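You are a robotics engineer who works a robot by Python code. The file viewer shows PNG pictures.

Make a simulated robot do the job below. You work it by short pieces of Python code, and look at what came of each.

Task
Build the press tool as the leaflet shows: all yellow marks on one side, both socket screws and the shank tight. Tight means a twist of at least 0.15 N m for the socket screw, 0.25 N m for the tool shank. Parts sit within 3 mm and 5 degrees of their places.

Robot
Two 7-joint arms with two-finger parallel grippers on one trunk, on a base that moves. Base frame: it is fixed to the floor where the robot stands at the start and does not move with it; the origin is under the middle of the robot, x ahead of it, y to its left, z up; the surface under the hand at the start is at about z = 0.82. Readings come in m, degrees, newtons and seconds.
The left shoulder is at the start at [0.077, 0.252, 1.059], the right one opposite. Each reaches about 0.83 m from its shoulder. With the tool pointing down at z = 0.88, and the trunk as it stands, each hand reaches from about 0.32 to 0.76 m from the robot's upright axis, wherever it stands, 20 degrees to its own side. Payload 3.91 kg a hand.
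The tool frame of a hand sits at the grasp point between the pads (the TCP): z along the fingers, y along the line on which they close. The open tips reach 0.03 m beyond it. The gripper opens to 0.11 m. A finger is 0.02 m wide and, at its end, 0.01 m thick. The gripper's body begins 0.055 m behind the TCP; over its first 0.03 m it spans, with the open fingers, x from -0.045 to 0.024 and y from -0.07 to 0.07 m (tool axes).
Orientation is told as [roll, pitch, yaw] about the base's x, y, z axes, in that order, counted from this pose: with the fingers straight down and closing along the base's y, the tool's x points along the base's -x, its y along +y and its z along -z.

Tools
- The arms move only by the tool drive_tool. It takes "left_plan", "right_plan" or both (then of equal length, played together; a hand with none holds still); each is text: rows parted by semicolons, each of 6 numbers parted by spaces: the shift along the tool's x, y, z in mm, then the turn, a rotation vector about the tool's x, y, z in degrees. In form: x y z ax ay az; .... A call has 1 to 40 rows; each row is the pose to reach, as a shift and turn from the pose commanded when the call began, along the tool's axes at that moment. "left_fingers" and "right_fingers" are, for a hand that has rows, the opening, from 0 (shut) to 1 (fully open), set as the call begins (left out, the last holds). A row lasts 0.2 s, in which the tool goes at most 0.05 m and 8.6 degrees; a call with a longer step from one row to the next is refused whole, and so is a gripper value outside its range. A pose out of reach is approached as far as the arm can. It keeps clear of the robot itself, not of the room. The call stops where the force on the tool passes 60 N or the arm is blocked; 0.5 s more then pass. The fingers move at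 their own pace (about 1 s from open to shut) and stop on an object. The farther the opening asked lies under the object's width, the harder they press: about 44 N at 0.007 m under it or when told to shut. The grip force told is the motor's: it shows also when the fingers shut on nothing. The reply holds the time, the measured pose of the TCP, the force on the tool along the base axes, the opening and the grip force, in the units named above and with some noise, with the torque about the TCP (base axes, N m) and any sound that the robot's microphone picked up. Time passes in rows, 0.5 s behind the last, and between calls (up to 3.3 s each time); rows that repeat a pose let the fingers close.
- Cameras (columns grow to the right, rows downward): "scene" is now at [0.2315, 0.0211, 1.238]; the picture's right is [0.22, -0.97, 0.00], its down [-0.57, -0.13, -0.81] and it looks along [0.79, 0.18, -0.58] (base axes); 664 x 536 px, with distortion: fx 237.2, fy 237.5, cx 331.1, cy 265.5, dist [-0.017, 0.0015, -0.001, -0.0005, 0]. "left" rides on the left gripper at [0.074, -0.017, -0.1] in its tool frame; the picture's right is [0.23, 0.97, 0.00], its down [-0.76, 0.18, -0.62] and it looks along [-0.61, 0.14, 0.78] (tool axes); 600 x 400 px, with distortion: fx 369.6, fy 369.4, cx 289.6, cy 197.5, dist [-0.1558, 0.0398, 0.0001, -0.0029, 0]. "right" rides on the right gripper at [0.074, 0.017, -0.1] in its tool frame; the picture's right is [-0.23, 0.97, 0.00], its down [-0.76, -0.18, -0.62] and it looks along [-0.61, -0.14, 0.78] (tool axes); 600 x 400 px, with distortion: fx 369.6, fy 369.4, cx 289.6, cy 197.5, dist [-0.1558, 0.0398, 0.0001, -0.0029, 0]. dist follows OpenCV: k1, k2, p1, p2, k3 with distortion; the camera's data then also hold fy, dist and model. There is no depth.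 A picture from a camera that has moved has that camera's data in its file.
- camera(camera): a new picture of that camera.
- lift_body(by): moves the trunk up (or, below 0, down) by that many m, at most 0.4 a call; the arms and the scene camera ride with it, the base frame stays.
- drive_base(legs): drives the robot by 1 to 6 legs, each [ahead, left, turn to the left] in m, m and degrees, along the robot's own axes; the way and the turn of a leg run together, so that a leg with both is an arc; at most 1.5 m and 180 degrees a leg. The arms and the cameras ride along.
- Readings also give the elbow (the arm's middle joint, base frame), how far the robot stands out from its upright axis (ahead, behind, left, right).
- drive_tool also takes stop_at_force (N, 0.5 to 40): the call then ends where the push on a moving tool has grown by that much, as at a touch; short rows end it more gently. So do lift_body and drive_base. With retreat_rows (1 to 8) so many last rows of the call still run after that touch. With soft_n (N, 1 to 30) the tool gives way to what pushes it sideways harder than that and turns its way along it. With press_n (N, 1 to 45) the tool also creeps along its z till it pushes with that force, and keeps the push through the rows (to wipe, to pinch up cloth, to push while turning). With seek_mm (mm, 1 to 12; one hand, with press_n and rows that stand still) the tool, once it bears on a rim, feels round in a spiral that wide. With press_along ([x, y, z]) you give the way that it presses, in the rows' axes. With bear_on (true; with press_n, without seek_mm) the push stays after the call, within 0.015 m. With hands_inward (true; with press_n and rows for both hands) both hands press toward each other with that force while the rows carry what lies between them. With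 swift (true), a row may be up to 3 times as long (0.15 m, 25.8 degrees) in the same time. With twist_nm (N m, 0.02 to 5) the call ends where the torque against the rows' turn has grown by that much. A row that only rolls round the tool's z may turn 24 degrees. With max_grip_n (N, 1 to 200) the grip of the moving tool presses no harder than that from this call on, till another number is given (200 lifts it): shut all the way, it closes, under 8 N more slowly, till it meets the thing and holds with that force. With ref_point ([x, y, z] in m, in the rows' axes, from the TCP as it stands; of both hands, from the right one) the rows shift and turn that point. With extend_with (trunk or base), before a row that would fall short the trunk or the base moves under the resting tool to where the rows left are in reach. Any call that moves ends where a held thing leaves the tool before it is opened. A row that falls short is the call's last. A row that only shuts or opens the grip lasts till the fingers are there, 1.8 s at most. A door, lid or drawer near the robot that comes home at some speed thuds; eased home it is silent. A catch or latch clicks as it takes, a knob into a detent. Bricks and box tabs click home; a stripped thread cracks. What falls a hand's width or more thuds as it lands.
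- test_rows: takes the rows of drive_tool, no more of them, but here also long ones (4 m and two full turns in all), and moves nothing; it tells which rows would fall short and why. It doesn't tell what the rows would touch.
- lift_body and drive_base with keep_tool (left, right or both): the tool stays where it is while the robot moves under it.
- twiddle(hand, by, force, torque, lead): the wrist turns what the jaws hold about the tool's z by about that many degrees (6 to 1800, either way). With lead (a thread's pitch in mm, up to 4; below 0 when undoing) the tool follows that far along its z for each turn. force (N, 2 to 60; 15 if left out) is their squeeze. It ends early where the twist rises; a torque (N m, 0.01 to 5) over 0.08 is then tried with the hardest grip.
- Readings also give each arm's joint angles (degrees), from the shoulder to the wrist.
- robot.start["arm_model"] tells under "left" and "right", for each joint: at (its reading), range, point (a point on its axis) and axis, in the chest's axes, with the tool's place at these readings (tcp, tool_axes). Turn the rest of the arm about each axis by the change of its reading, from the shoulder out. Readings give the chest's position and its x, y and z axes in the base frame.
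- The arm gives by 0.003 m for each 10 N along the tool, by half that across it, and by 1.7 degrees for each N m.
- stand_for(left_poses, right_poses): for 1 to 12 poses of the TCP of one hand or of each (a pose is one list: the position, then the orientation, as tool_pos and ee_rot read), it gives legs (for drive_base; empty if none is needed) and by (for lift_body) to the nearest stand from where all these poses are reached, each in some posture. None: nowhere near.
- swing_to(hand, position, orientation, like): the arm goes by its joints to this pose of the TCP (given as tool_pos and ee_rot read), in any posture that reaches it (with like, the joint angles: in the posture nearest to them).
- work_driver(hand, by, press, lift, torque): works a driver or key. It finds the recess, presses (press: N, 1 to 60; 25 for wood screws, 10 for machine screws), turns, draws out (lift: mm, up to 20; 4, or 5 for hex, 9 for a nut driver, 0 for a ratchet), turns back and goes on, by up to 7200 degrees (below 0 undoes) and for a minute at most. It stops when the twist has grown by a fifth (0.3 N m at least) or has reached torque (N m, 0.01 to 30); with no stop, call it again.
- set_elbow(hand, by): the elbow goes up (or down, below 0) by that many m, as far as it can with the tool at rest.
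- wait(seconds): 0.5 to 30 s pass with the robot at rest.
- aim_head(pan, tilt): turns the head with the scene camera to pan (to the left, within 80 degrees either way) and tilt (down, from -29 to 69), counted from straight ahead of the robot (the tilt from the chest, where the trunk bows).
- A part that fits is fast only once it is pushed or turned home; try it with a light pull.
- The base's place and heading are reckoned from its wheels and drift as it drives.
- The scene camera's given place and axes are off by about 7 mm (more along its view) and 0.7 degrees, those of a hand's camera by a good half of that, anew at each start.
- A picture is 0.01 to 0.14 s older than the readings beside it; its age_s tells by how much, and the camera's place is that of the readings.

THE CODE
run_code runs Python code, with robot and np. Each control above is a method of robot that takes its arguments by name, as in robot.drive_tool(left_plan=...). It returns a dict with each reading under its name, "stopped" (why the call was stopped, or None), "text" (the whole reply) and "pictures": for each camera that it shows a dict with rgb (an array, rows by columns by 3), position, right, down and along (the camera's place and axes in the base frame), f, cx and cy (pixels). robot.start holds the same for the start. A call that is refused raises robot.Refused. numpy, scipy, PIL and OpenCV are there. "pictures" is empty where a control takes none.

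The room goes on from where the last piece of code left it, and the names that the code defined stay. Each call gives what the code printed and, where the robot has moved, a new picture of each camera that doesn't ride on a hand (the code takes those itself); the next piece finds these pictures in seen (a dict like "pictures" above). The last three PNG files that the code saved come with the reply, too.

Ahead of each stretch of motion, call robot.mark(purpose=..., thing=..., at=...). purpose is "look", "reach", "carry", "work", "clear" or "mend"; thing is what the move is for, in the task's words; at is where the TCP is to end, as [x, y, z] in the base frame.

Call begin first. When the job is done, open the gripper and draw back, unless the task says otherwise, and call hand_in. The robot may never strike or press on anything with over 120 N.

Request:
begin()

```text
The code runs in /workdir/runs/start0.
clock: 0.0
left_tool_pos: [0.4708, 0.2897, 1.1409]
left_ee_rot: [0.0, 0.0, 0.1]
left_force: [0.1, 1.0, -0.3]
left_torque: [-0.03, 0.02, 0.0]
left_grip_width: 0.1101
left_finger_force: 0.1
left_joint angles: [2.3, 136.5, 52.9, 94.1, 130.0, -97.3, 39.2]
left_elbow: [0.2217, 0.4628, 1.2738]
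right_tool_pos: [0.4179, -0.1117, 1.0667]
right_ee_rot: [0.1, 0.0, 0.0]
right_force: [-0.6, 0.0, 0.7]
right_torque: [-0.01, 0.02, 0.03]
right_grip_width: 0.1099
right_finger_force: 0.0
right_joint angles: [131.1, 28.0, -63.8, 109.7, -71.1, 115.2, -92.2]
right_elbow: [0.3766, -0.3838, 1.1169]
trunk travel left (down, up): [-0.321, 0.193]
robot x, y, heading: [0.0017, 0.0013, -0.1]
stands out: [0.524, 0.312, 0.545, 0.456]
chest position: [0.0599, 0.0005, 1.0699]
chest axes: [[0.8438, 0.0, -0.5367], [0.0, 1.0, 0.0], [0.5367, 0.0, 0.8438]]
head pan, tilt: [13.0, 35.8]
at 0 s; pictures: scene
```

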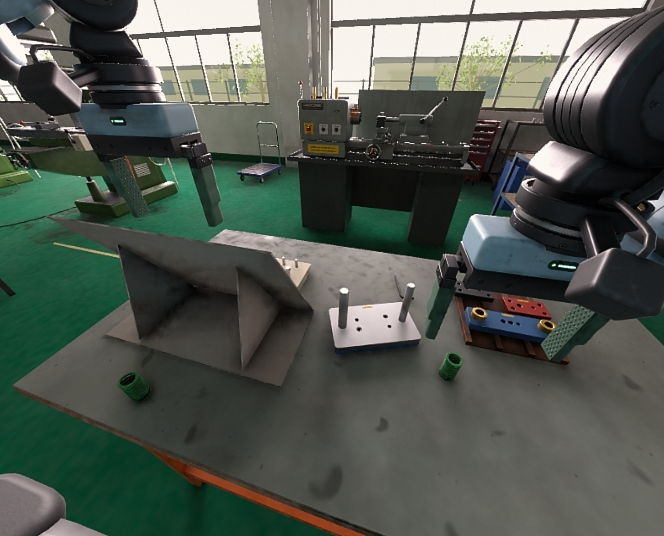

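```python
from PIL import Image
import cv2
print(robot.start.keys())
print(robot.start['arm_model'])
def snap(cam,name=None,scale=1):
    r=robot.camera(camera=cam)
    p=r['pictures'][cam]
    im=Image.fromarray(p['rgb'])
    if scale!=1: im=im.resize((int(im.width*scale),int(im.height*scale)),Image.LANCZOS)
    im.save((name or cam)+'.png')
    return p
ps=snap('scene',scale=2);pl=snap('left',scale=2);pr=snap('right',scale=2)
for p in (ps,pl,pr): print({k:v for k,v in p.items() if k!='rgb'})
```

```text
dict_keys(['stopped', 'text', 'clock', 'left_tool_pos', 'left_ee_rot', 'left_force', 'left_torque', 'left_grip_width', 'left_finger_force', 'left_joint angles', 'left_elbow', 'right_tool_pos', 'right_ee_rot', 'right_force', 'right_torque', 'right_grip_width', 'right_finger_force', 'right_joint angles', 'right_elbow', 'trunk travel left (down, up)', 'robot x, y, heading', 'stands out', 'chest position', 'chest axes', 'head pan, tilt', 'pictures', 'arm_model'])
{'left': {'at': [2.35, 136.48, 52.86, 94.06, 130.0, -97.28, 39.15], 'range': [[-66.0, 170.0], [-23.0, 147.0], [-147.0, 147.0], [2.0, 144.0], [-164.0, 164.0], [-115.0, 115.0], [-172.0, 172.0]], 'point': [[0.02, 0.182, 0.0], [0.02, 0.252, 0.0], [0.017, 0.3208, 0.0723], [0.0275, 0.4638, 0.2583], [0.085, 0.4217, 0.3324], [0.2065, 0.2911, 0.4411], [0.236, 0.2911, 0.3947]], 'axis': [[0.0, -1.0, 0.0], [0.9992, 0.0, 0.041], [0.0297, -0.6886, -0.7245], [0.8136, 0.4377, -0.3827], [-0.5813, 0.6254, -0.5205], [-0.5318, -0.7762, -0.3387], [-0.5372, 0.0001, 0.8434]], 'slides': [False, False, False, False, False, False, False], 'tcp': [0.3085, 0.2911, 0.2809], 'tool_axes': [[-0.8434, -0.0012, -0.5372], [-0.001, 1.0, -0.0007], [0.5372, -0.0001, -0.8434]]}, 'right': {'at': [131.08, 27.96, -63.8, 109.68, -71.09, 115.16, -92.17], 'range':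 [[-66.0, 170.0], [-23.0, 147.0], [-147.0, 147.0], [2.0, 144.0], [-164.0, 164.0], [-115.0, 115.0], [-172.0, 172.0]], 'point': [[0.02, -0.182, 0.0], [0.02, -0.252, 0.0], [0.0865, -0.2988, 0.0579], [0.2424, -0.3843, 0.2114], [0.242, -0.3006, 0.2711], [0.2004, -0.1118, 0.3501], [0.2299, -0.1117, 0.3037]], 'axis': [[0.0, -1.0, 0.0], [0.657, 0.0, -0.7538], [0.6658, -0.4689, 0.5803], [-0.7456, -0.3899, 0.5404], [-0.1987, 0.9042, 0.3781], [-0.8433, 0.0388, -0.536], [0.5364, 0.0006, -0.844]], 'slides': [False, False, False, False, False, False, False], 'tcp': [0.3024, -0.1116, 0.1898], 'tool_axes': [[-0.844, 0.001, -0.5364], [0.0005, 1.0, 0.001], [0.5364, 0.0006, -0.844]]}}
{'position': array([0.2315, 0.0211, 1.238 ]), 'right': array([ 0.2246, -0.9745,  0.    ]), 'down': array([-0.5699, -0.1314, -0.8111]), 'along': array([ 0.7904,  0.1822, -0.5848]), 'f': 237.2, 'cx': 331.1, 'cy': 265.5, 'fy': 237.5, 'dist': array([-0.017 ,  0.0015, -0.001 , -0.0005,  0.    ]), 'model': 'radial', 'age_s': 0.033}
{'position': array([0.3981, 0.2749, 1.2403]), 'right': array([-2.287e-01,  9.735e-01, -6.000e-04]), 'down': array([0.7608, 0.1791, 0.6238]), 'along': array([ 0.6074,  0.1422, -0.7816]), 'f': 369.6, 'cx': 289.6, 'cy': 197.5, 'fy': 369.4, 'dist': array([-1.558e-01,  3.980e-02,  1.000e-04, -2.900e-03,  0.000e+00]), 'model': 'radial', 'age_s': 0.04}
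{'position': array([ 0.345 , -0.0936,  1.1683]), 'right': array([ 2.277e-01,  9.737e-01, -2.000e-04]), 'down': array([ 0.7614, -0.1779,  0.6234]), 'along': array([ 0.607 , -0.1421, -0.7819]), 'f': 369.6, 'cx': 289.6, 'cy': 197.5, 'fy': 369.4, 'dist': array([-1.558e-01,  3.980e-02,  1.000e-04, -2.900e-03,  0.000e+00]), 'model': 'radial', 'age_s': 0.051}
at 0 s; pictures: scene.png, left.png, right.png
```

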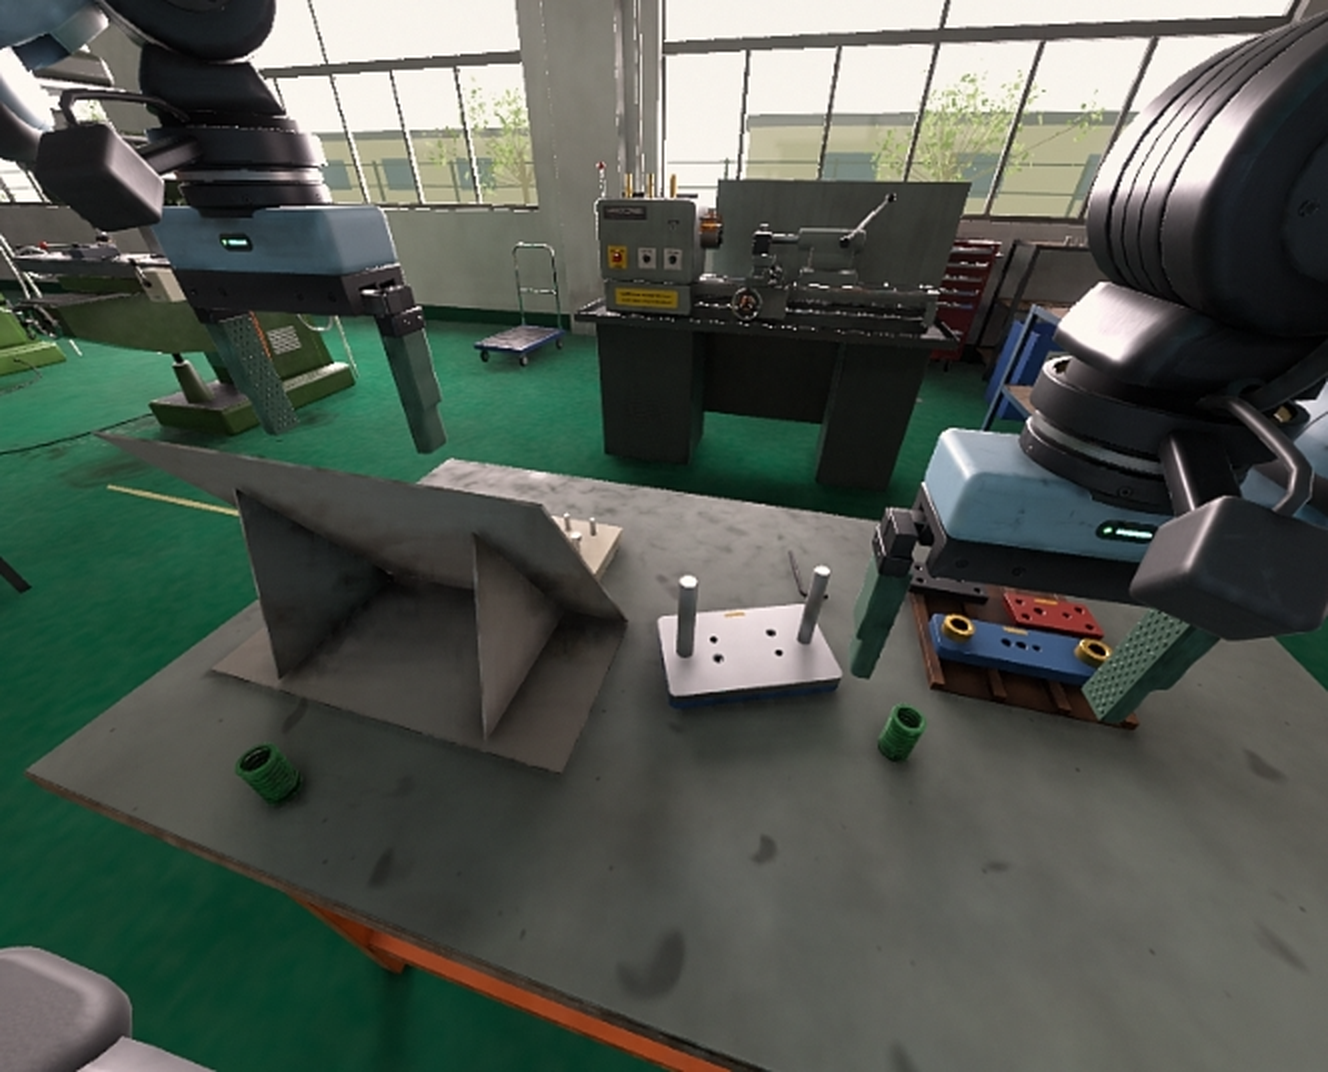

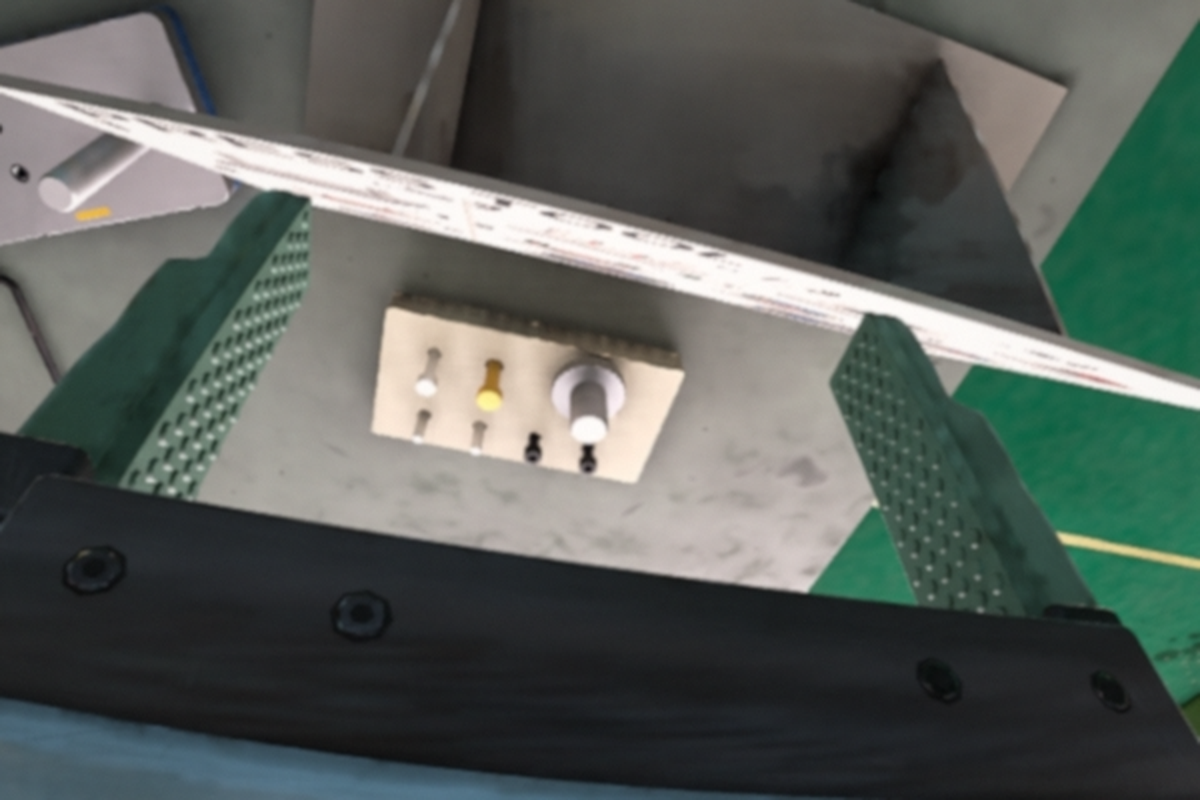

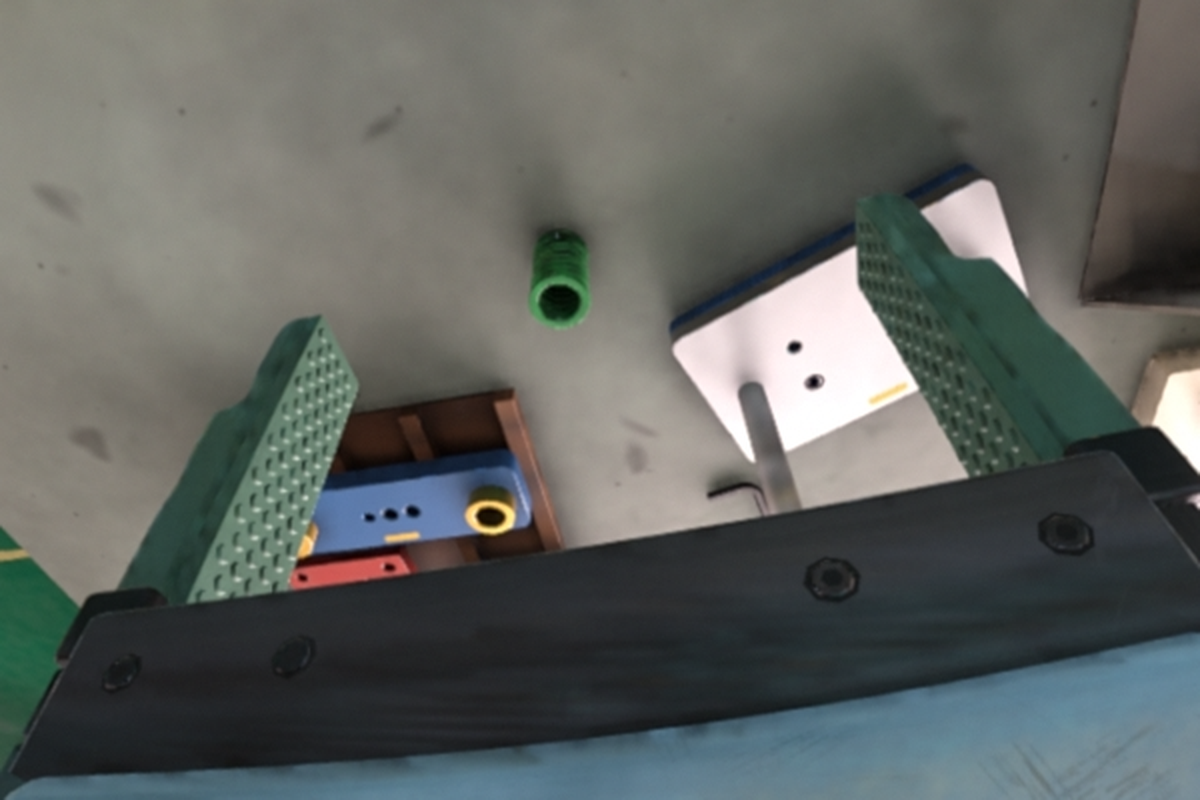

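```python
from scipy.spatial.transform import Rotation as Rot
def K_(p): return np.array([[p['f'],0,p['cx']],[0,p.get('fy',p['f']),p['cy']],[0,0,1.]])
def Rc(p): return np.array([p['right'],p['down'],p['along']]).T
def ray(p,u,v):
    x=cv2.undistortPointsIter(np.array([[[u,v]]],float),K_(p),np.array(p['dist']),None,None,(3,50,1e-9))[0,0]
    d=Rc(p)@np.array([x[0],x[1],1.]);return d/np.linalg.norm(d)
def onz(p,u,v,z):
    d=ray(p,u,v);o=np.array(p['position']);return o+d*(z-o[2])/d[2]
def proj(p,P):
    P=np.atleast_2d(np.array(P,float));Q=(P-np.array(p['position']))@Rc(p)
    return cv2.projectPoints(Q,np.zeros(3),np.zeros(3),K_(p),np.array(p['dist']))[0][:,0]
def tri(obs):
    A=np.zeros((3,3));b=np.zeros(3)
    for p,u,v in obs:
        d=ray(p,u,v);M=np.eye(3)-np.outer(d,d);A+=M;b+=M@np.array(p['position'])
    X=np.linalg.solve(A,b)
    return X,[np.round(proj(p,X)[0]-[u,v],1) for p,u,v in obs]
np.set_printoptions(precision=4,suppress=True,linewidth=150)
def h(u,v): return ((u+.5)/2-.5,(v+.5)/2-.5)
for n,uv in dict(tabNL=(28,772),tabN=(750,1068),tabFL=(450,460),tabF=(870,520),tabR=(1328,700),standNL=(211,670),standNR=(560,772),standFR=(627,622),spr1=(280,787),spr2=(895,748),trayNL=(930,688),trayNR=(1137,728),key1=(790,552),key2=(803,595),key3=(828,598),blk=(620,540)).items():
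    print(n,onz(ps,*h(*uv),0.82))
print('pillarL top',tri([(ps,*h(688,582)),(pl,*h(57,193))]))
print('spr2 top',tri([(ps,*h(908,718)),(pr,*h(560,301))]))
print('mark',tri([(ps,*h(735,614)),(pr,*h(888,393)),(pl,*h(93,214))]))
print('bushL',tri([(ps,*h(958,624)),(pr,*h(490,515))]))
print('standFR',tri([(ps,*h(627,622)),(pr,*h(1083,301))]))
print('standNL',tri([(ps,*h(211,670)),(pl,*h(1067,88))]))
def crop(p,x0,y0,x1,y1,s,name,rot=False):
    im=Image.fromarray(p['rgb']).crop((x0,y0,x1,y1)).resize(((x1-x0)*s,(y1-y0)*s),Image.BICUBIC)
    if rot: im=im.rotate(180)
    im.save(name+'.png')
crop(ps,260,240,440,380,7,'a');crop(ps,430,260,600,390,7,'b');crop(pl,170,130,360,260,6,'c')
```

```text
tabNL [0.307  0.6237 0.82  ]
tabN [ 0.279  -0.0212  0.82  ]
tabFL [0.9322 0.5996 0.82  ]
tabF [ 0.899  -0.1579  0.82  ]
tabR [ 0.6598 -0.5842  0.82  ]
standNL [0.436  0.5703 0.82  ]
standNR [0.4204 0.1582 0.82  ]
standFR [0.6072 0.1514 0.82  ]
spr1 [0.3512 0.3901 0.82  ]
spr2 [ 0.5103 -0.1359  0.82  ]
trayNL [ 0.5878 -0.1821  0.82  ]
trayNR [ 0.582 -0.37   0.82 ]
key1 [ 0.7885 -0.0365  0.82  ]
key2 [ 0.7019 -0.0538  0.82  ]
key3 [ 0.7033 -0.0847  0.82  ]
blk [0.7616 0.2077 0.82  ]
pillarL top (array([0.5678, 0.0719, 0.9382]), [array([ 1. , -1.7]), array([ 2.5, -3.2])])
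spr2 top (array([ 0.5472, -0.1529,  0.8201]), [array([-0.3, -0.6]), array([-0.8, -0.8])])
mark (array([0.6381, 0.0243, 0.8372]), [array([ 1.4, -1.6]), array([ 0.6, -2.3]), array([ 1.7, -1. ])])
bushL (array([ 0.737 , -0.2573,  0.7837]), [array([-0.3, -1.5]), array([-1. , -2.3])])
standFR (array([0.6205, 0.156 , 0.8081]), [array([-0.1, -0.8]), array([-0.7, -1.4])])
standNL (array([0.4357, 0.579 , 0.816 ]), [array([-2.3,  0.5]), array([-3. ,  1.4])])
at 0 s; pictures: a.png, b.png, c.png
```

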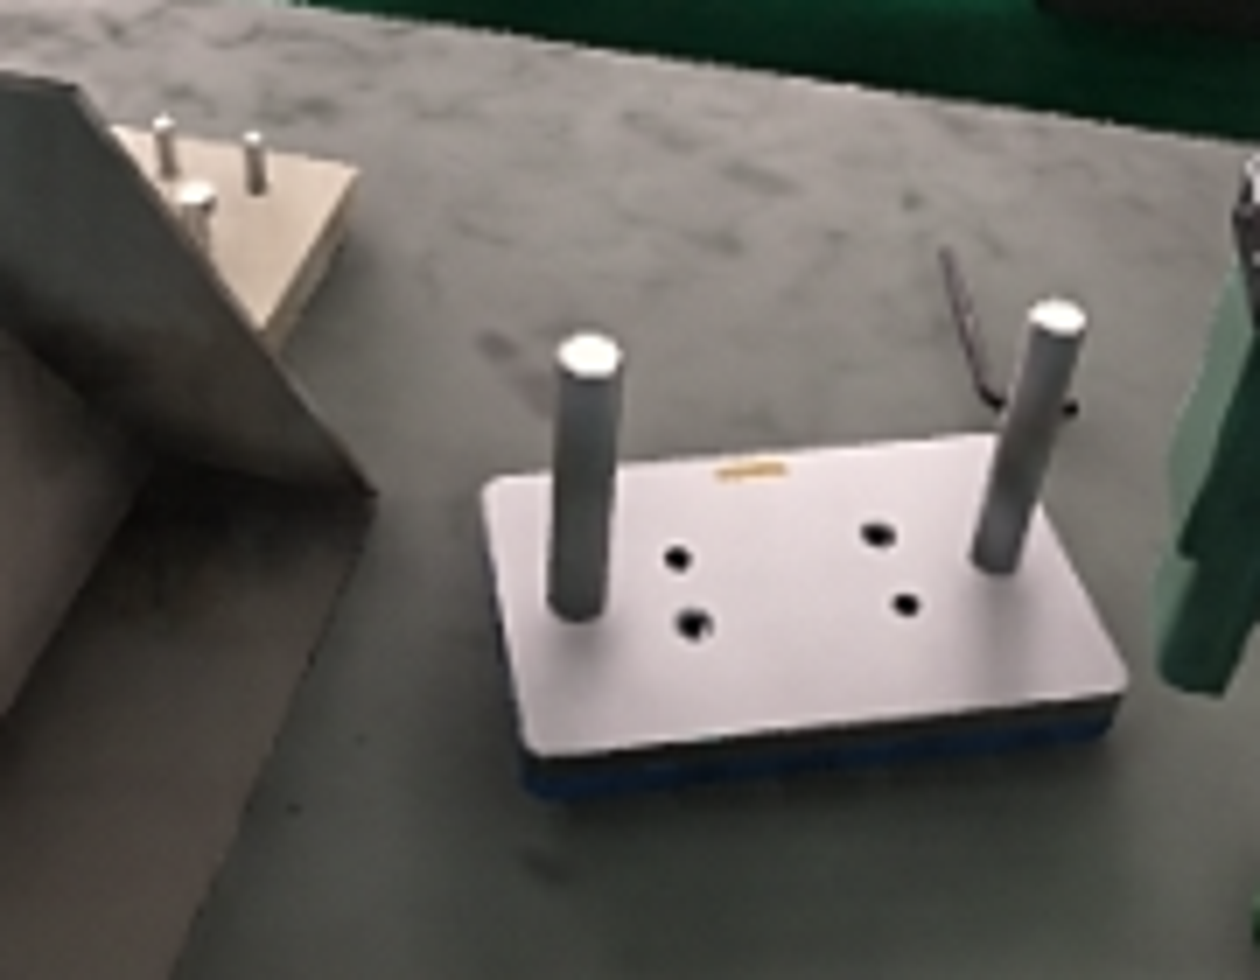

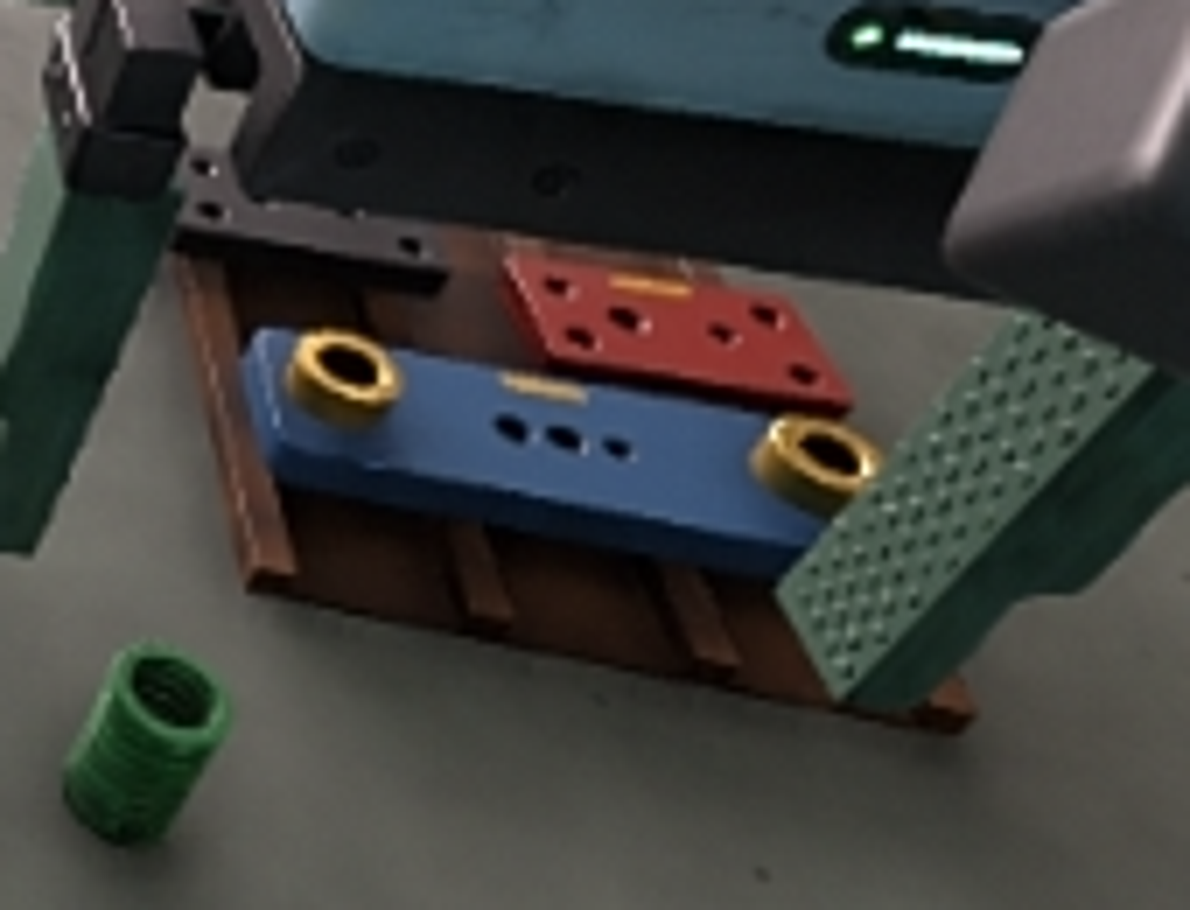

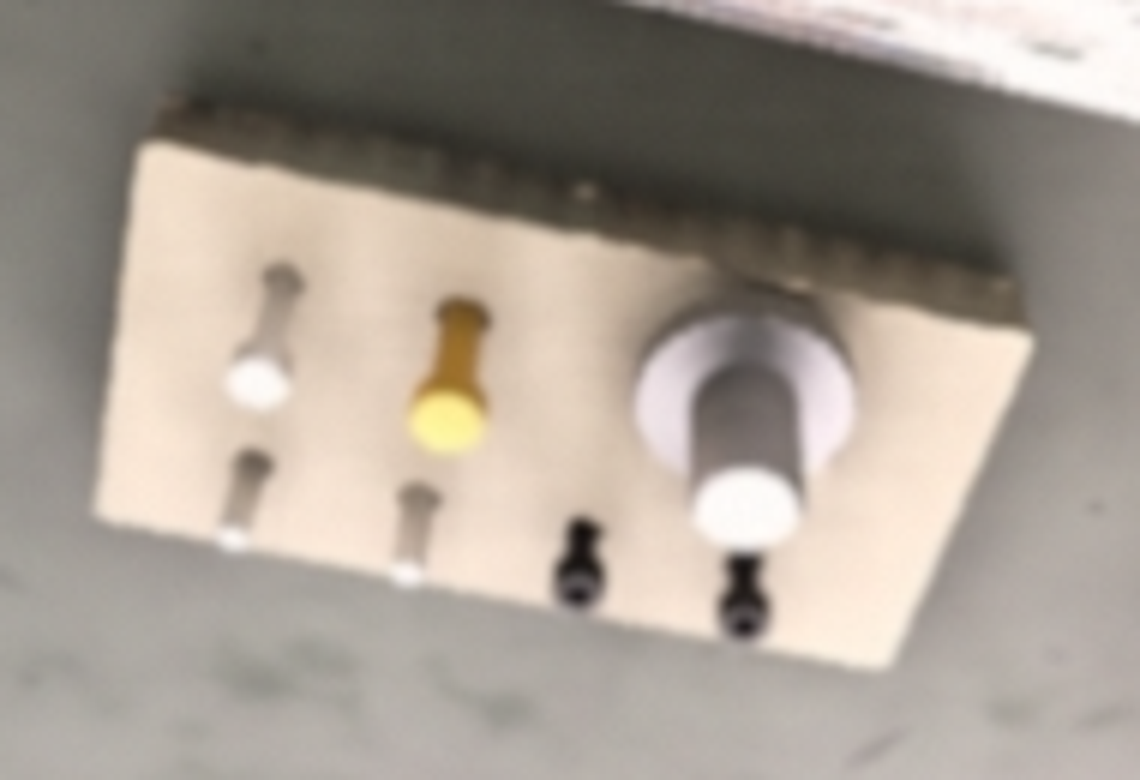

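```python
n=np.cross(ray(pl,*h(0,76)),ray(pl,*h(1199,378)))
for uv in [(95,433),(540,503)]:
    d=ray(ps,*h(*uv));o=ps['position'];t=n@(pl['position']-o)/(n@d);print('top',o+t*d)
for z in (0.2,0.3): print('base',onz(ps,*h(130,1000),z),onz(ps,*h(210,1070),z),onz(ps,*h(20,950),z))
print('leg',onz(ps,*h(395,970),0),'lathe',onz(ps,*h(690,462),0),onz(ps,*h(820,487),0))
print(robot.stand_for(left_poses=[[0.76,0.3,0.88,0,0,0],[0.59,0.0,0.88,0,0,0],[0.59,0,1.0,0,0,0]],right_poses=[[0.72,-0.33,0.86,0,0,0],[0.75,-0.05,0.85,0,0,0]]))
print(robot.stand_for(left_poses=[[0.68,0.36,1.08,0,0,180]]))
print(robot.stand_for(left_poses=[[0.9,0.25,0.88,0,0,0]]))
AM=robot.start['arm_model']
R0=np.diag([-1.,1,-1])
def Rrpy(rpy): return Rot.from_euler('xyz',rpy,degrees=True).as_matrix()@R0
def rpyR(R): return Rot.from_matrix(R@R0.T).as_euler('xyz',degrees=True)
def fk(hand,q,st):
    m=AM[hand];T=np.eye(4);pts=[]
    for i in range(7):
        a=np.array(m['axis'][i]);a/=np.linalg.norm(a);p=np.array(m['point'][i])
        pts.append((T@np.r_[p,1])[:3])
        R=Rot.from_rotvec(a*np.radians(q[i]-m['at'][i])).as_matrix()
        Ti=np.eye(4);Ti[:3,:3]=R;Ti[:3,3]=p-R@p;T=T@Ti
    C=np.array(st['chest axes']).T;c=np.array(st['chest position'])
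    return c+C@(T@np.r_[m['tcp'],1])[:3],C@T[:3,:3]@np.array(m['tool_axes']).T,np.array(pts)@C.T+c
for hd in ('left','right'): print(fk(hd,robot.start[hd+'_joint angles'],robot.start))
```

```text
top [0.4745 0.5562 1.0797]
top [0.4651 0.1559 1.0746]
base [0.1928 0.886  0.2   ] [0.1636 0.6883 0.2   ] [0.1942 1.1384 0.2   ]
base [0.1965 0.8026 0.3   ] [0.1702 0.624  0.3   ] [0.1978 1.0308 0.3   ]
leg [0.345  0.5886 0.    ] lathe [2.5866 0.4071 0.    ] [ 2.4666 -0.2937 -0.    ]
{'stopped': None, 'text': 'legs: [[0.225, 0.0, 0.0]]\nby: 0.1', 'legs': [[0.225, 0.0, 0.0]], 'by': 0.1, 'pictures': {}}
{'stopped': None, 'text': 'legs: [[0.15, 0.0, 0.0]]\nby: 0.0', 'legs': [[0.15, 0.0, 0.0]], 'by': 0.0, 'pictures': {}}
{'stopped': None, 'text': 'legs: [[0.15, 0.075, 0.0], [0.0, 0.0, -30.0]]\nby: 0.0', 'legs': [[0.15, 0.075, 0.0], [0.0, 0.0, -30.0]], 'by': 0.0, 'pictures': {}}
(array([0.4708, 0.2913, 1.1411]), array([[-1.    , -0.0009, -0.0003],
       [-0.0009,  1.    ,  0.0005],
       [ 0.0003,  0.0006, -1.    ]]), array([[0.0768, 0.1825, 1.0592],
       [0.0768, 0.2525, 1.0592],
       [0.1131, 0.3213, 1.1218],
       [0.2219, 0.4642, 1.273 ],
       [0.3102, 0.422 , 1.3046],
       [0.4709, 0.2912, 1.331 ],
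       [0.4709, 0.2912, 1.276 ]]))
(array([ 0.417 , -0.1115,  1.0679]), array([[-1.0001,  0.0009,  0.0003],
       [ 0.0009,  1.    , -0.0001],
       [-0.0003, -0.0001, -1.0001]]), array([[ 0.0768, -0.1815,  1.0592],
       [ 0.0768, -0.2515,  1.0592],
       [ 0.1639, -0.2984,  1.0724],
       [ 0.3778, -0.384 ,  1.1183],
       [ 0.4095, -0.3003,  1.1689],
       [ 0.4168, -0.1115,  1.2579],
       [ 0.4168, -0.1115,  1.2029]]))
at 0 s; pictures: scene
```

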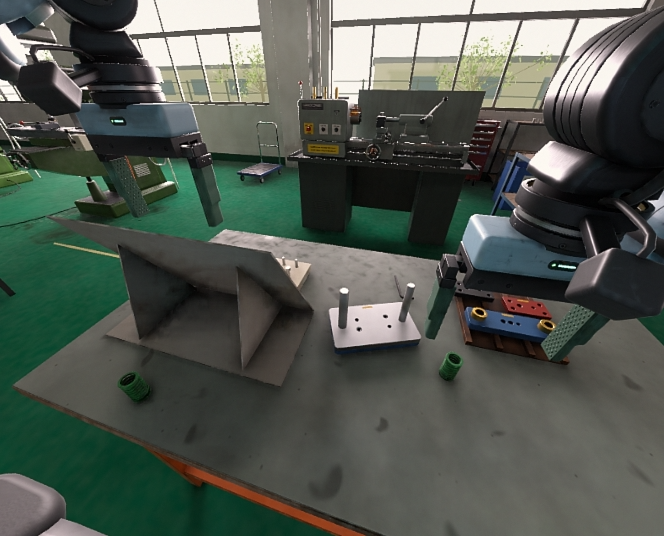

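```python
LOG=[('s0',ps),('l0',pl),('r0',pr)]
r=robot.camera(camera='left');print(r.keys(),r['text'])
crop(ps,100,355,170,415,10,'a')
robot.mark(purpose='look',thing='floor round the table, way to the leaflet side',at=list(robot.start['left_tool_pos']))
ST=robot.aim_head(pan=-65,tilt=50);print(ST['text'])
p=snap('scene',scale=2);LOG.append(('s1',p))
```

```text
dict_keys(['stopped', 'text', 'taken', 'pictures']) taken
clock: 1.9
left_tool_pos: [0.4708, 0.2897, 1.1409]
left_ee_rot: [0.0, 0.0, 0.1]
left_force: [-0.2, -0.7, -0.8]
left_torque: [-0.03, 0.03, 0.01]
left_grip_width: 0.1101
left_finger_force: 0.1
left_joint angles: [2.3, 136.5, 52.9, 94.1, 130.0, -97.3, 39.2]
left_elbow: [0.2217, 0.4628, 1.2738]
right_tool_pos: [0.4179, -0.1117, 1.0667]
right_ee_rot: [0.1, 0.0, 0.0]
right_force: [-0.2, 0.3, 0.1]
right_torque: [-0.02, 0.05, -0.01]
right_grip_width: 0.1099
right_finger_force: 0.1
right_joint angles: [131.1, 28.0, -63.8, 109.7, -71.1, 115.2, -92.2]
right_elbow: [0.3766, -0.3838, 1.1169]
trunk travel left (down, up): [-0.321, 0.193]
robot x, y, heading: [0.0017, 0.0013, -0.1]
stands out: [0.524, 0.312, 0.545, 0.456]
chest position: [0.0599, 0.0005, 1.0699]
chest axes: [[0.8438, 0.0, -0.5367], [0.0, 1.0, 0.0], [0.5367, 0.0, 0.8438]]
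head pan, tilt: [-64.9, 50.0]
at 2 s; pictures: scene, a.png, scene.png
```

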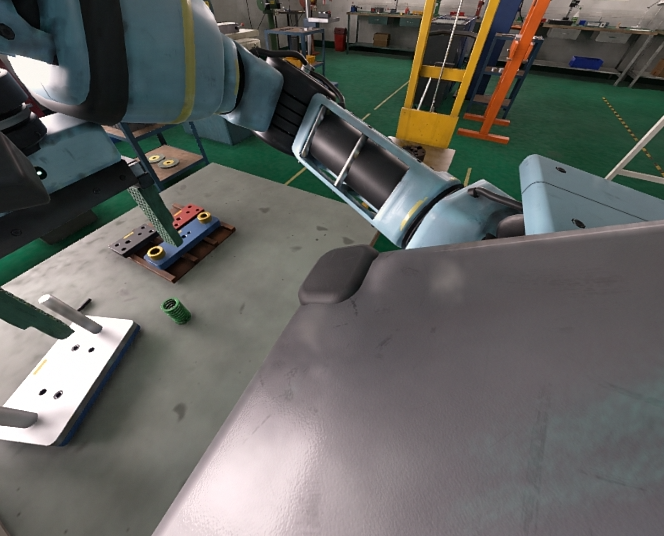

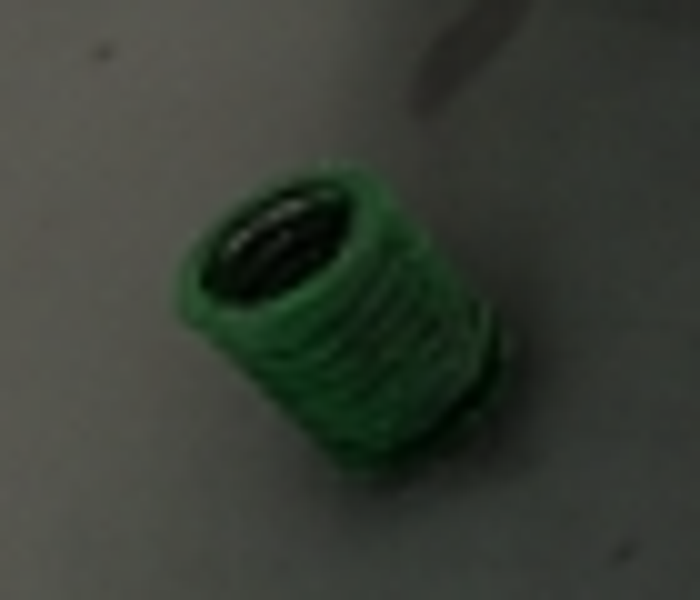

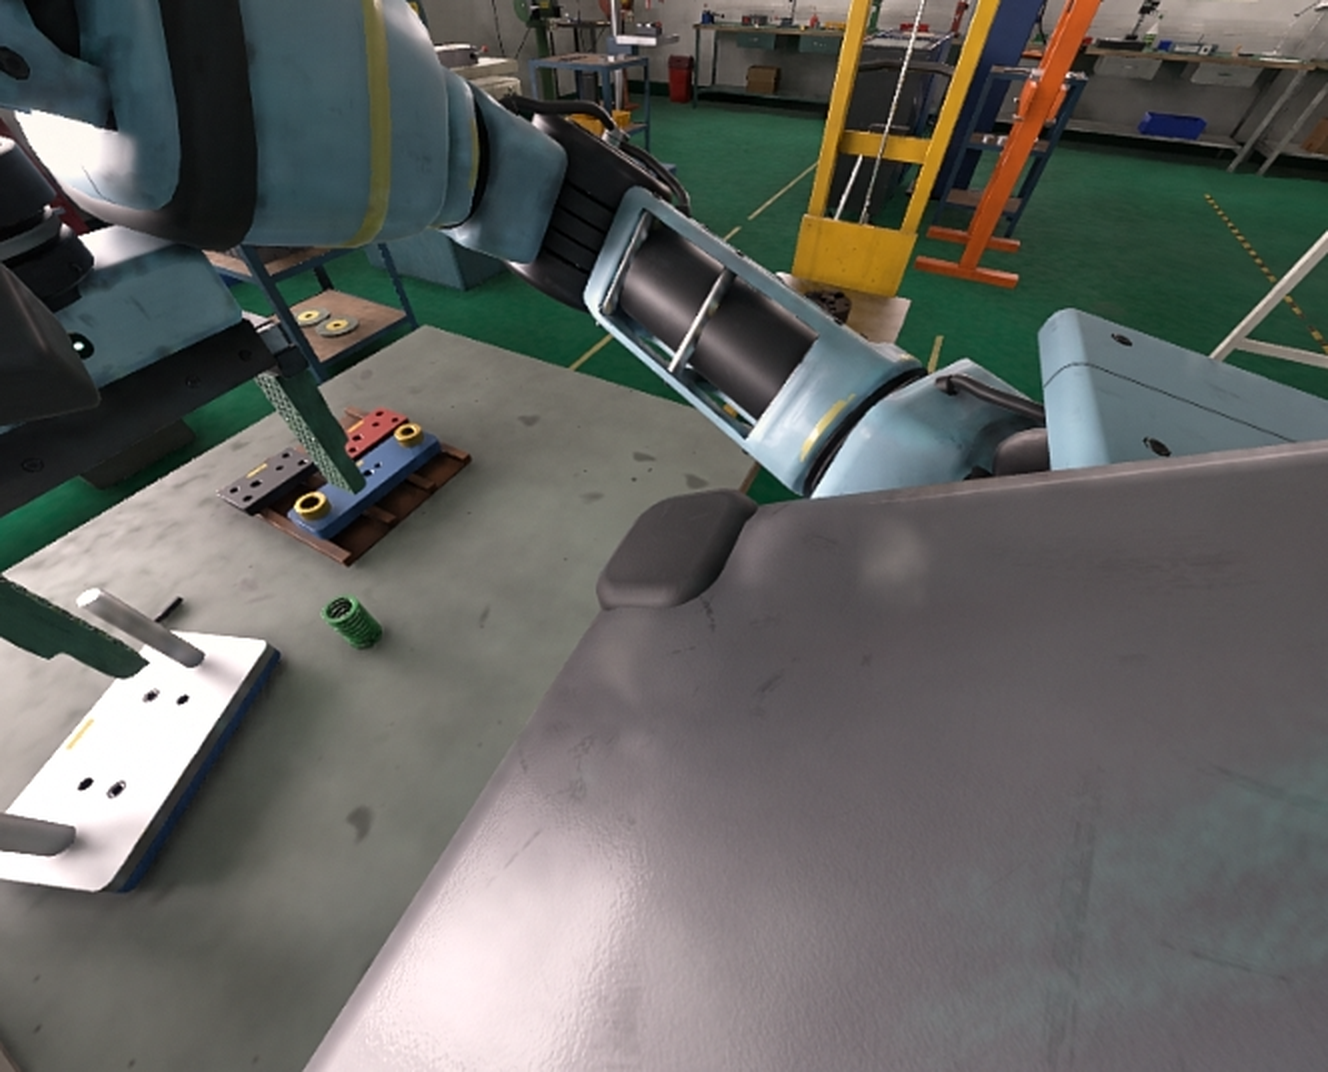

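```python
s1=p
print({k:v for k,v in p.items() if k!='rgb'})
for n,uv,z in [('tabFR',(425,325),.815),('tabNR',(760,450),.815),('lift',(895,345),0.0),('lift',(895,345),0.15),('lift2',(910,298),.15),('lift3',(780,273),.15),('trolley',(418,330),0),('trolley',(325,385),0),('troll shelf',(408,315),0.15),('white',(1215,358),0),('white',(1215,358),.3),('orange',(1017,285),0),('lathe',(190,440),0),('spr2',(366,636),.815),('line',(570,368),0),('line2',(932,368),0)]:
    print(n,onz(s1,*h(*uv),z))
print('left dark',onz(ps,*h(28,590),0),'green mach',onz(ps,*h(220,435),0))
print(tri([(ps,*h(908,718)),(pr,*h(560,301)),(s1,*h(341,610))]))
print(tri([(ps,*h(822,571)),(s1,*h(90,598))]))
def cp(x0,y0,s,u,v): return (x0+(u+.5)/s-.5,y0+(v+.5)/s-.5)
for z in (.84,.85,.86,.87): print(z,onz(ps,*cp(100,355,10,280,248),z),onz(ps,*cp(430,260,7,170,692),z),onz(pr,*h(560,301),z))
for z in (.81,.82): print(z,onz(ps,*cp(100,355,10,410,385),z),onz(ps,*cp(430,260,7,120,795),z),onz(pr,*h(560,254),z))
print(np.linalg.norm(onz(pr,*h(529,301),.855)-onz(pr,*h(591,301),.855)))
crop(s1,95,190,245,290,8,'a')
```

```text
{'position': array([ 0.1746, -0.0746,  1.216 ]), 'right': array([-0.9057, -0.4238,  0.    ]), 'down': array([-0.3246,  0.6938, -0.6429]), 'along': array([ 0.2725, -0.5823, -0.766 ]), 'f': 237.2, 'cx': 331.1, 'cy': 265.5, 'fy': 237.5, 'dist': array([-0.017 ,  0.0015, -0.001 , -0.0005,  0.    ]), 'model': 'radial', 'age_s': 0.045}
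tabFR [ 0.8942 -0.63    0.815 ]
tabNR [ 0.2616 -0.5568  0.815 ]
lift [ 0.0658 -2.6029  0.    ]
lift [ 0.0792 -2.291   0.15  ]
lift2 [ 0.0722 -2.809   0.15  ]
lift3 [ 0.7523 -2.8181  0.15  ]
trolley [ 2.3515 -1.7018  0.    ]
trolley [ 2.3713 -1.1342  0.    ]
troll shelf [ 2.2341 -1.593   0.15  ]
white [-1.4117 -3.1832  0.    ]
white [-1.0204 -2.4163  0.3   ]
orange [-0.5145 -3.6711  0.    ]
lathe [ 2.5484 -0.6224  0.    ]
spr2 [ 0.5147 -0.1458  0.815 ]
line [ 1.429  -1.7241  0.    ]
line2 [-0.1234 -2.4577  0.    ]
left dark [0.9665 2.7214 0.    ] green mach [2.2867 3.364  0.    ]
(array([ 0.5422, -0.1512,  0.8294]), [array([ 0.7, -1.4]), array([-0.6, -0.5]), array([0.4, 1.3])])
(array([ 0.6423, -0.0589,  0.9137]), [array([ 0.9, -1.1]), array([0.8, 1.9])])
0.84 [0.36   0.4136 0.84  ] [ 0.5316 -0.1453  0.84  ] [ 0.5367 -0.1489  0.84  ]
0.85 [0.3568 0.4038 0.85  ] [ 0.5241 -0.1411  0.85  ] [ 0.5309 -0.1472  0.85  ]
0.86 [0.3536 0.3939 0.86  ] [ 0.5165 -0.1369  0.86  ] [ 0.525  -0.1456  0.86  ]
0.87 [0.3503 0.384  0.87  ] [ 0.509  -0.1328  0.87  ] [ 0.5192 -0.1439  0.87  ]
0.81 [0.3547 0.3979 0.81  ] [ 0.518  -0.1389  0.81  ] [ 0.5254 -0.1468  0.81  ]
0.82 [0.3518 0.3891 0.82  ] [ 0.5113 -0.1351  0.82  ] [ 0.5204 -0.1453  0.82  ]
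0.030571861241537754
at 2 s; pictures: a.png
```

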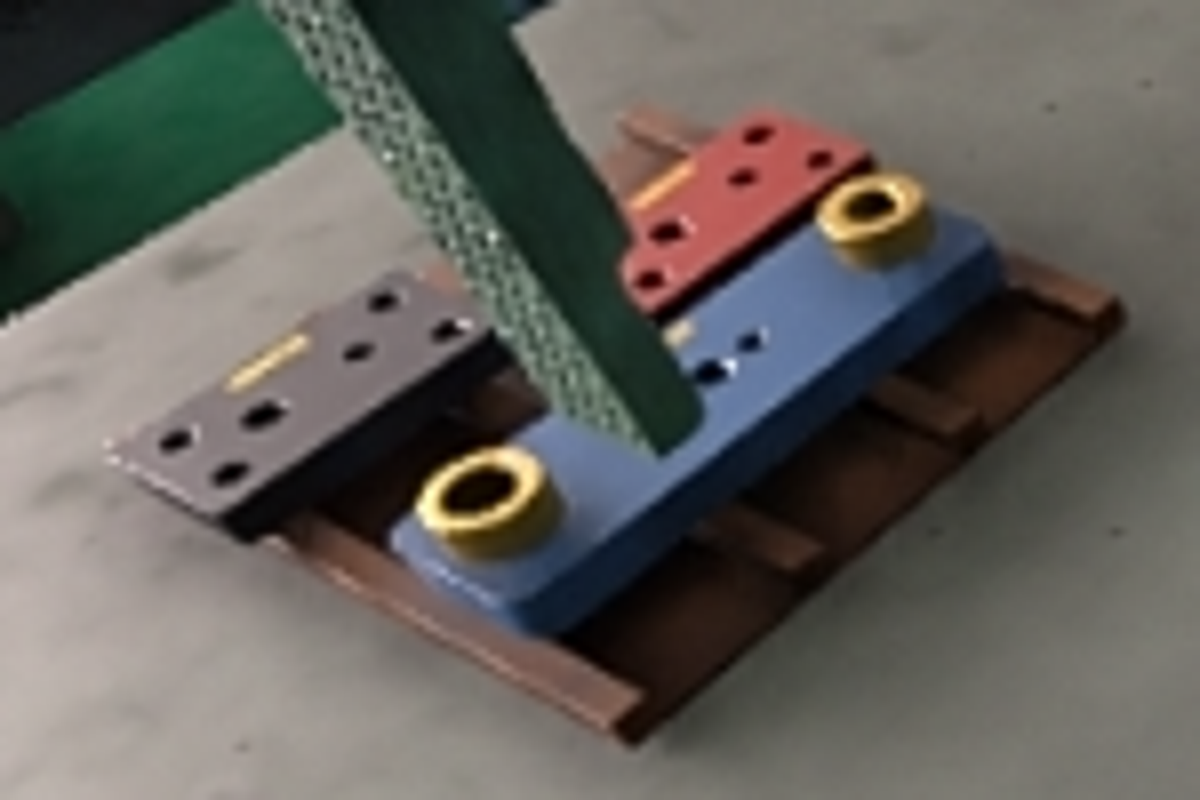

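```python
from scipy.spatial.transform import Slerp
import pickle
def pose(hd,st=None):
    st=st or ST
    return np.array(st[hd+'_tool_pos'],float),Rrpy(st[hd+'_ee_rot'])
def toR(o):
    if np.ndim(o)==0: return Rrpy([0,0,o])
    return Rrpy(o) if np.ndim(o)==1 else np.array(o)
def dense(hd,wps,blend=0.04,N=600):
    P0,Q0=pose(hd)
    Ps=[P0]+[np.array(w[0],float) for w in wps]
    Qs=[Q0]+[None if w[1] is None else toR(w[1]) for w in wps]
    if Qs[-1] is None: Qs[-1]=[q for q in Qs if q is not None][-1]
    L=np.array([max(np.linalg.norm(b-a),1e-5) for a,b in zip(Ps,Ps[1:])]);S=np.r_[0,np.cumsum(L)]
    s=np.linspace(0,S[-1],N);Ps=np.array(Ps)
    P=np.stack([np.interp(s,S,Ps[:,k]) for k in range(3)],1)
    for i in range(1,len(Ps)-1):
        b=min(blend,L[i-1]*(.5 if i>1 else .7),L[i]*(.5 if i<len(Ps)-2 else .7))
        m=abs(s-S[i])<b;t=((s[m]-S[i]+b)/(2*b))[:,None]
        A=Ps[i]+(Ps[i-1]-Ps[i])*b/L[i-1];B=Ps[i]+(Ps[i+1]-Ps[i])*b/L[i]
        P[m]=(1-t)**2*A+2*t*(1-t)*Ps[i]+t*t*B
    idx=[i for i,q in enumerate(Qs) if q is not None]
    Q=Slerp(S[idx],Rot.from_matrix([Qs[i] for i in idx]))(np.clip(s,0,S[-1]))
    return P,Q
def cost(P,Q,v,w):
    c=np.maximum(np.linalg.norm(np.diff(P,axis=0),axis=1)/v,np.degrees((Q[:-1].inv()*Q[1:]).magnitude())/w)+1e-9
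    return np.r_[0,np.cumsum(c)]
def ease(total):
    n=1
    while True:
        w=np.minimum(1,np.minimum((np.arange(n)+1)/2.5,(n-np.arange(n))/3.))
        if w.sum()>=total: return np.cumsum(w)/w.sum()
        n+=1
def rows_txt(hd,Ps,Qs):
    P0,Q0=pose(hd)
    return '; '.join(' '.join('%.2f'%x for x in np.r_[Q0.T@(P-P0)*1000,Rot.from_matrix(Q0.T@Q).as_rotvec(degrees=True)]) for P,Q in zip(Ps,Qs))
def plans(left=None,right=None,v=0.042,w=7.8,blend=0.04):
    D={hd:dense(hd,wp,blend) for hd,wp in (('left',left),('right',right)) if wp}
    C={hd:cost(*D[hd],v,w) for hd in D}
    e=ease(max(c[-1] for c in C.values()));out={}
    for hd in D:
        i=np.clip(np.searchsorted(C[hd],e*C[hd][-1]),0,len(C[hd])-1);i[-1]=len(C[hd])-1
        out[hd+'_plan']=rows_txt(hd,D[hd][0][i],D[hd][1][i].as_matrix())
    return out
KEYS=set(robot.start.keys())
def show(r,hands=('left','right')):
    global ST
    ST=r
    print('t',r['clock'],'stopped:',r['stopped'],{k:v for k,v in r.items() if k not in KEYS})
    for hd in hands:
        print(' ',hd,r[hd+'_tool_pos'],r[hd+'_ee_rot'],'F',r[hd+'_force'],'T',r[hd+'_torque'],'w',r[hd+'_grip_width'],'g',r[hd+'_finger_force'],'\n     q',r[hd+'_joint angles'],'elb',r[hd+'_elbow'])
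    return r
def go(left=None,right=None,v=0.042,w=7.8,blend=0.04,test=False,**kw):
    pl_=plans(left,right,v,w,blend)
    if test:
        print([len(x.split(';')) for x in pl_.values()],robot.test_rows(**pl_)['text']);return
    return show(robot.drive_tool(**pl_,**kw),[k[:-5] for k in pl_])
PICS={}
def pic(cam,tag,scale=2,save=True):
    p=robot.camera(camera=cam)['pictures'][cam];p['cam']=cam;p['st']={k:v for k,v in ST.items() if k!='pictures'}
    PICS[tag]=p
    if save: Image.fromarray(p['rgb']).resize((p['rgb'].shape[1]*scale,p['rgb'].shape[0]*scale),Image.BICUBIC).save(tag+'.png')
    return p
wp=[([0.365,0.35,1.135],None),([0.350,0.39,1.03],None),([0.350,0.39,0.93],0)]
go(left=wp,test=True)
```

```text
[10] every row is in reach
at 2 s; pictures: scene
```

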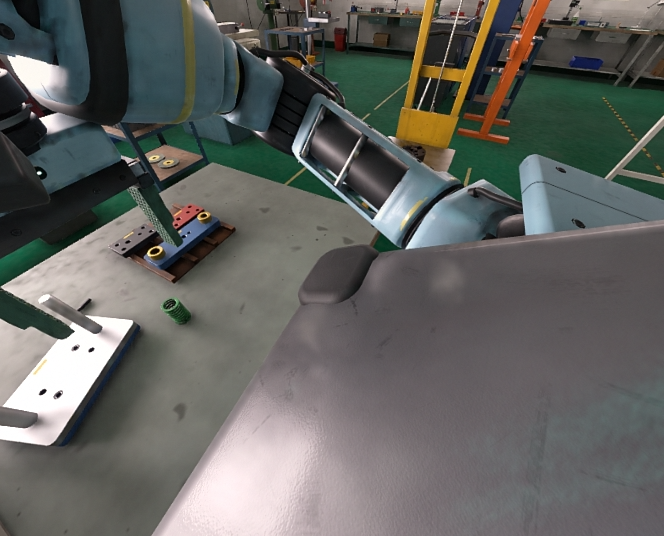

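```python
robot.mark(purpose='reach',thing='spring behind the leaflet stand',at=[0.353,0.39,0.872])
r=go(left=wp,left_fingers=0.55);print(r['text'])
p=pic('left','l1')
```

```text
t 4.4 stopped: None {"left joints allow a turn about the tool's z of": [210.0, -120.0]}
  left [0.3511, 0.3904, 0.93] [0.0, -0.1, 0.1] F [-0.2, 0.2, -0.1] T [-0.04, 0.01, -0.02] w 0.0604 g 0.0 
     q [11.5, 92.8, 32.3, 132.7, 99.6, -96.4, 44.6] elb [0.1133, 0.5842, 1.0825]
clock: 4.4
left_tool_pos: [0.3511, 0.3904, 0.93]
left_ee_rot: [0.0, -0.1, 0.1]
left_force: [-0.2, 0.2, -0.1]
left_torque: [-0.04, 0.01, -0.02]
left_grip_width: 0.0604
left_finger_force: 0.0
left_joint angles: [11.5, 92.8, 32.3, 132.7, 99.6, -96.4, 44.6]
left_elbow: [0.1133, 0.5842, 1.0825]
right_tool_pos: [0.4178, -0.1117, 1.0668]
right_ee_rot: [0.1, 0.0, 0.0]
right_force: [-0.8, 0.2, -0.6]
right_torque: [-0.03, 0.01, 0.04]
right_grip_width: 0.1099
right_finger_force: 0.0
right_joint angles: [131.1, 28.0, -63.8, 109.7, -71.1, 115.2, -92.2]
right_elbow: [0.3766, -0.3838, 1.1169]
left joints allow a turn about the tool's z of: [210.0, -120.0]
trunk travel left (down, up): [-0.321, 0.193]
robot x, y, heading: [0.0017, 0.0013, -0.1]
stands out: [0.472, 0.312, 0.653, 0.456]
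chest position: [0.0599, 0.0005, 1.0699]
chest axes: [[0.8438, 0.0, -0.5367], [0.0, 1.0, 0.0], [0.5367, 0.0, 0.8438]]
head pan, tilt: [-64.9, 50.0]
at 4 s; pictures: scene, l1.png
```

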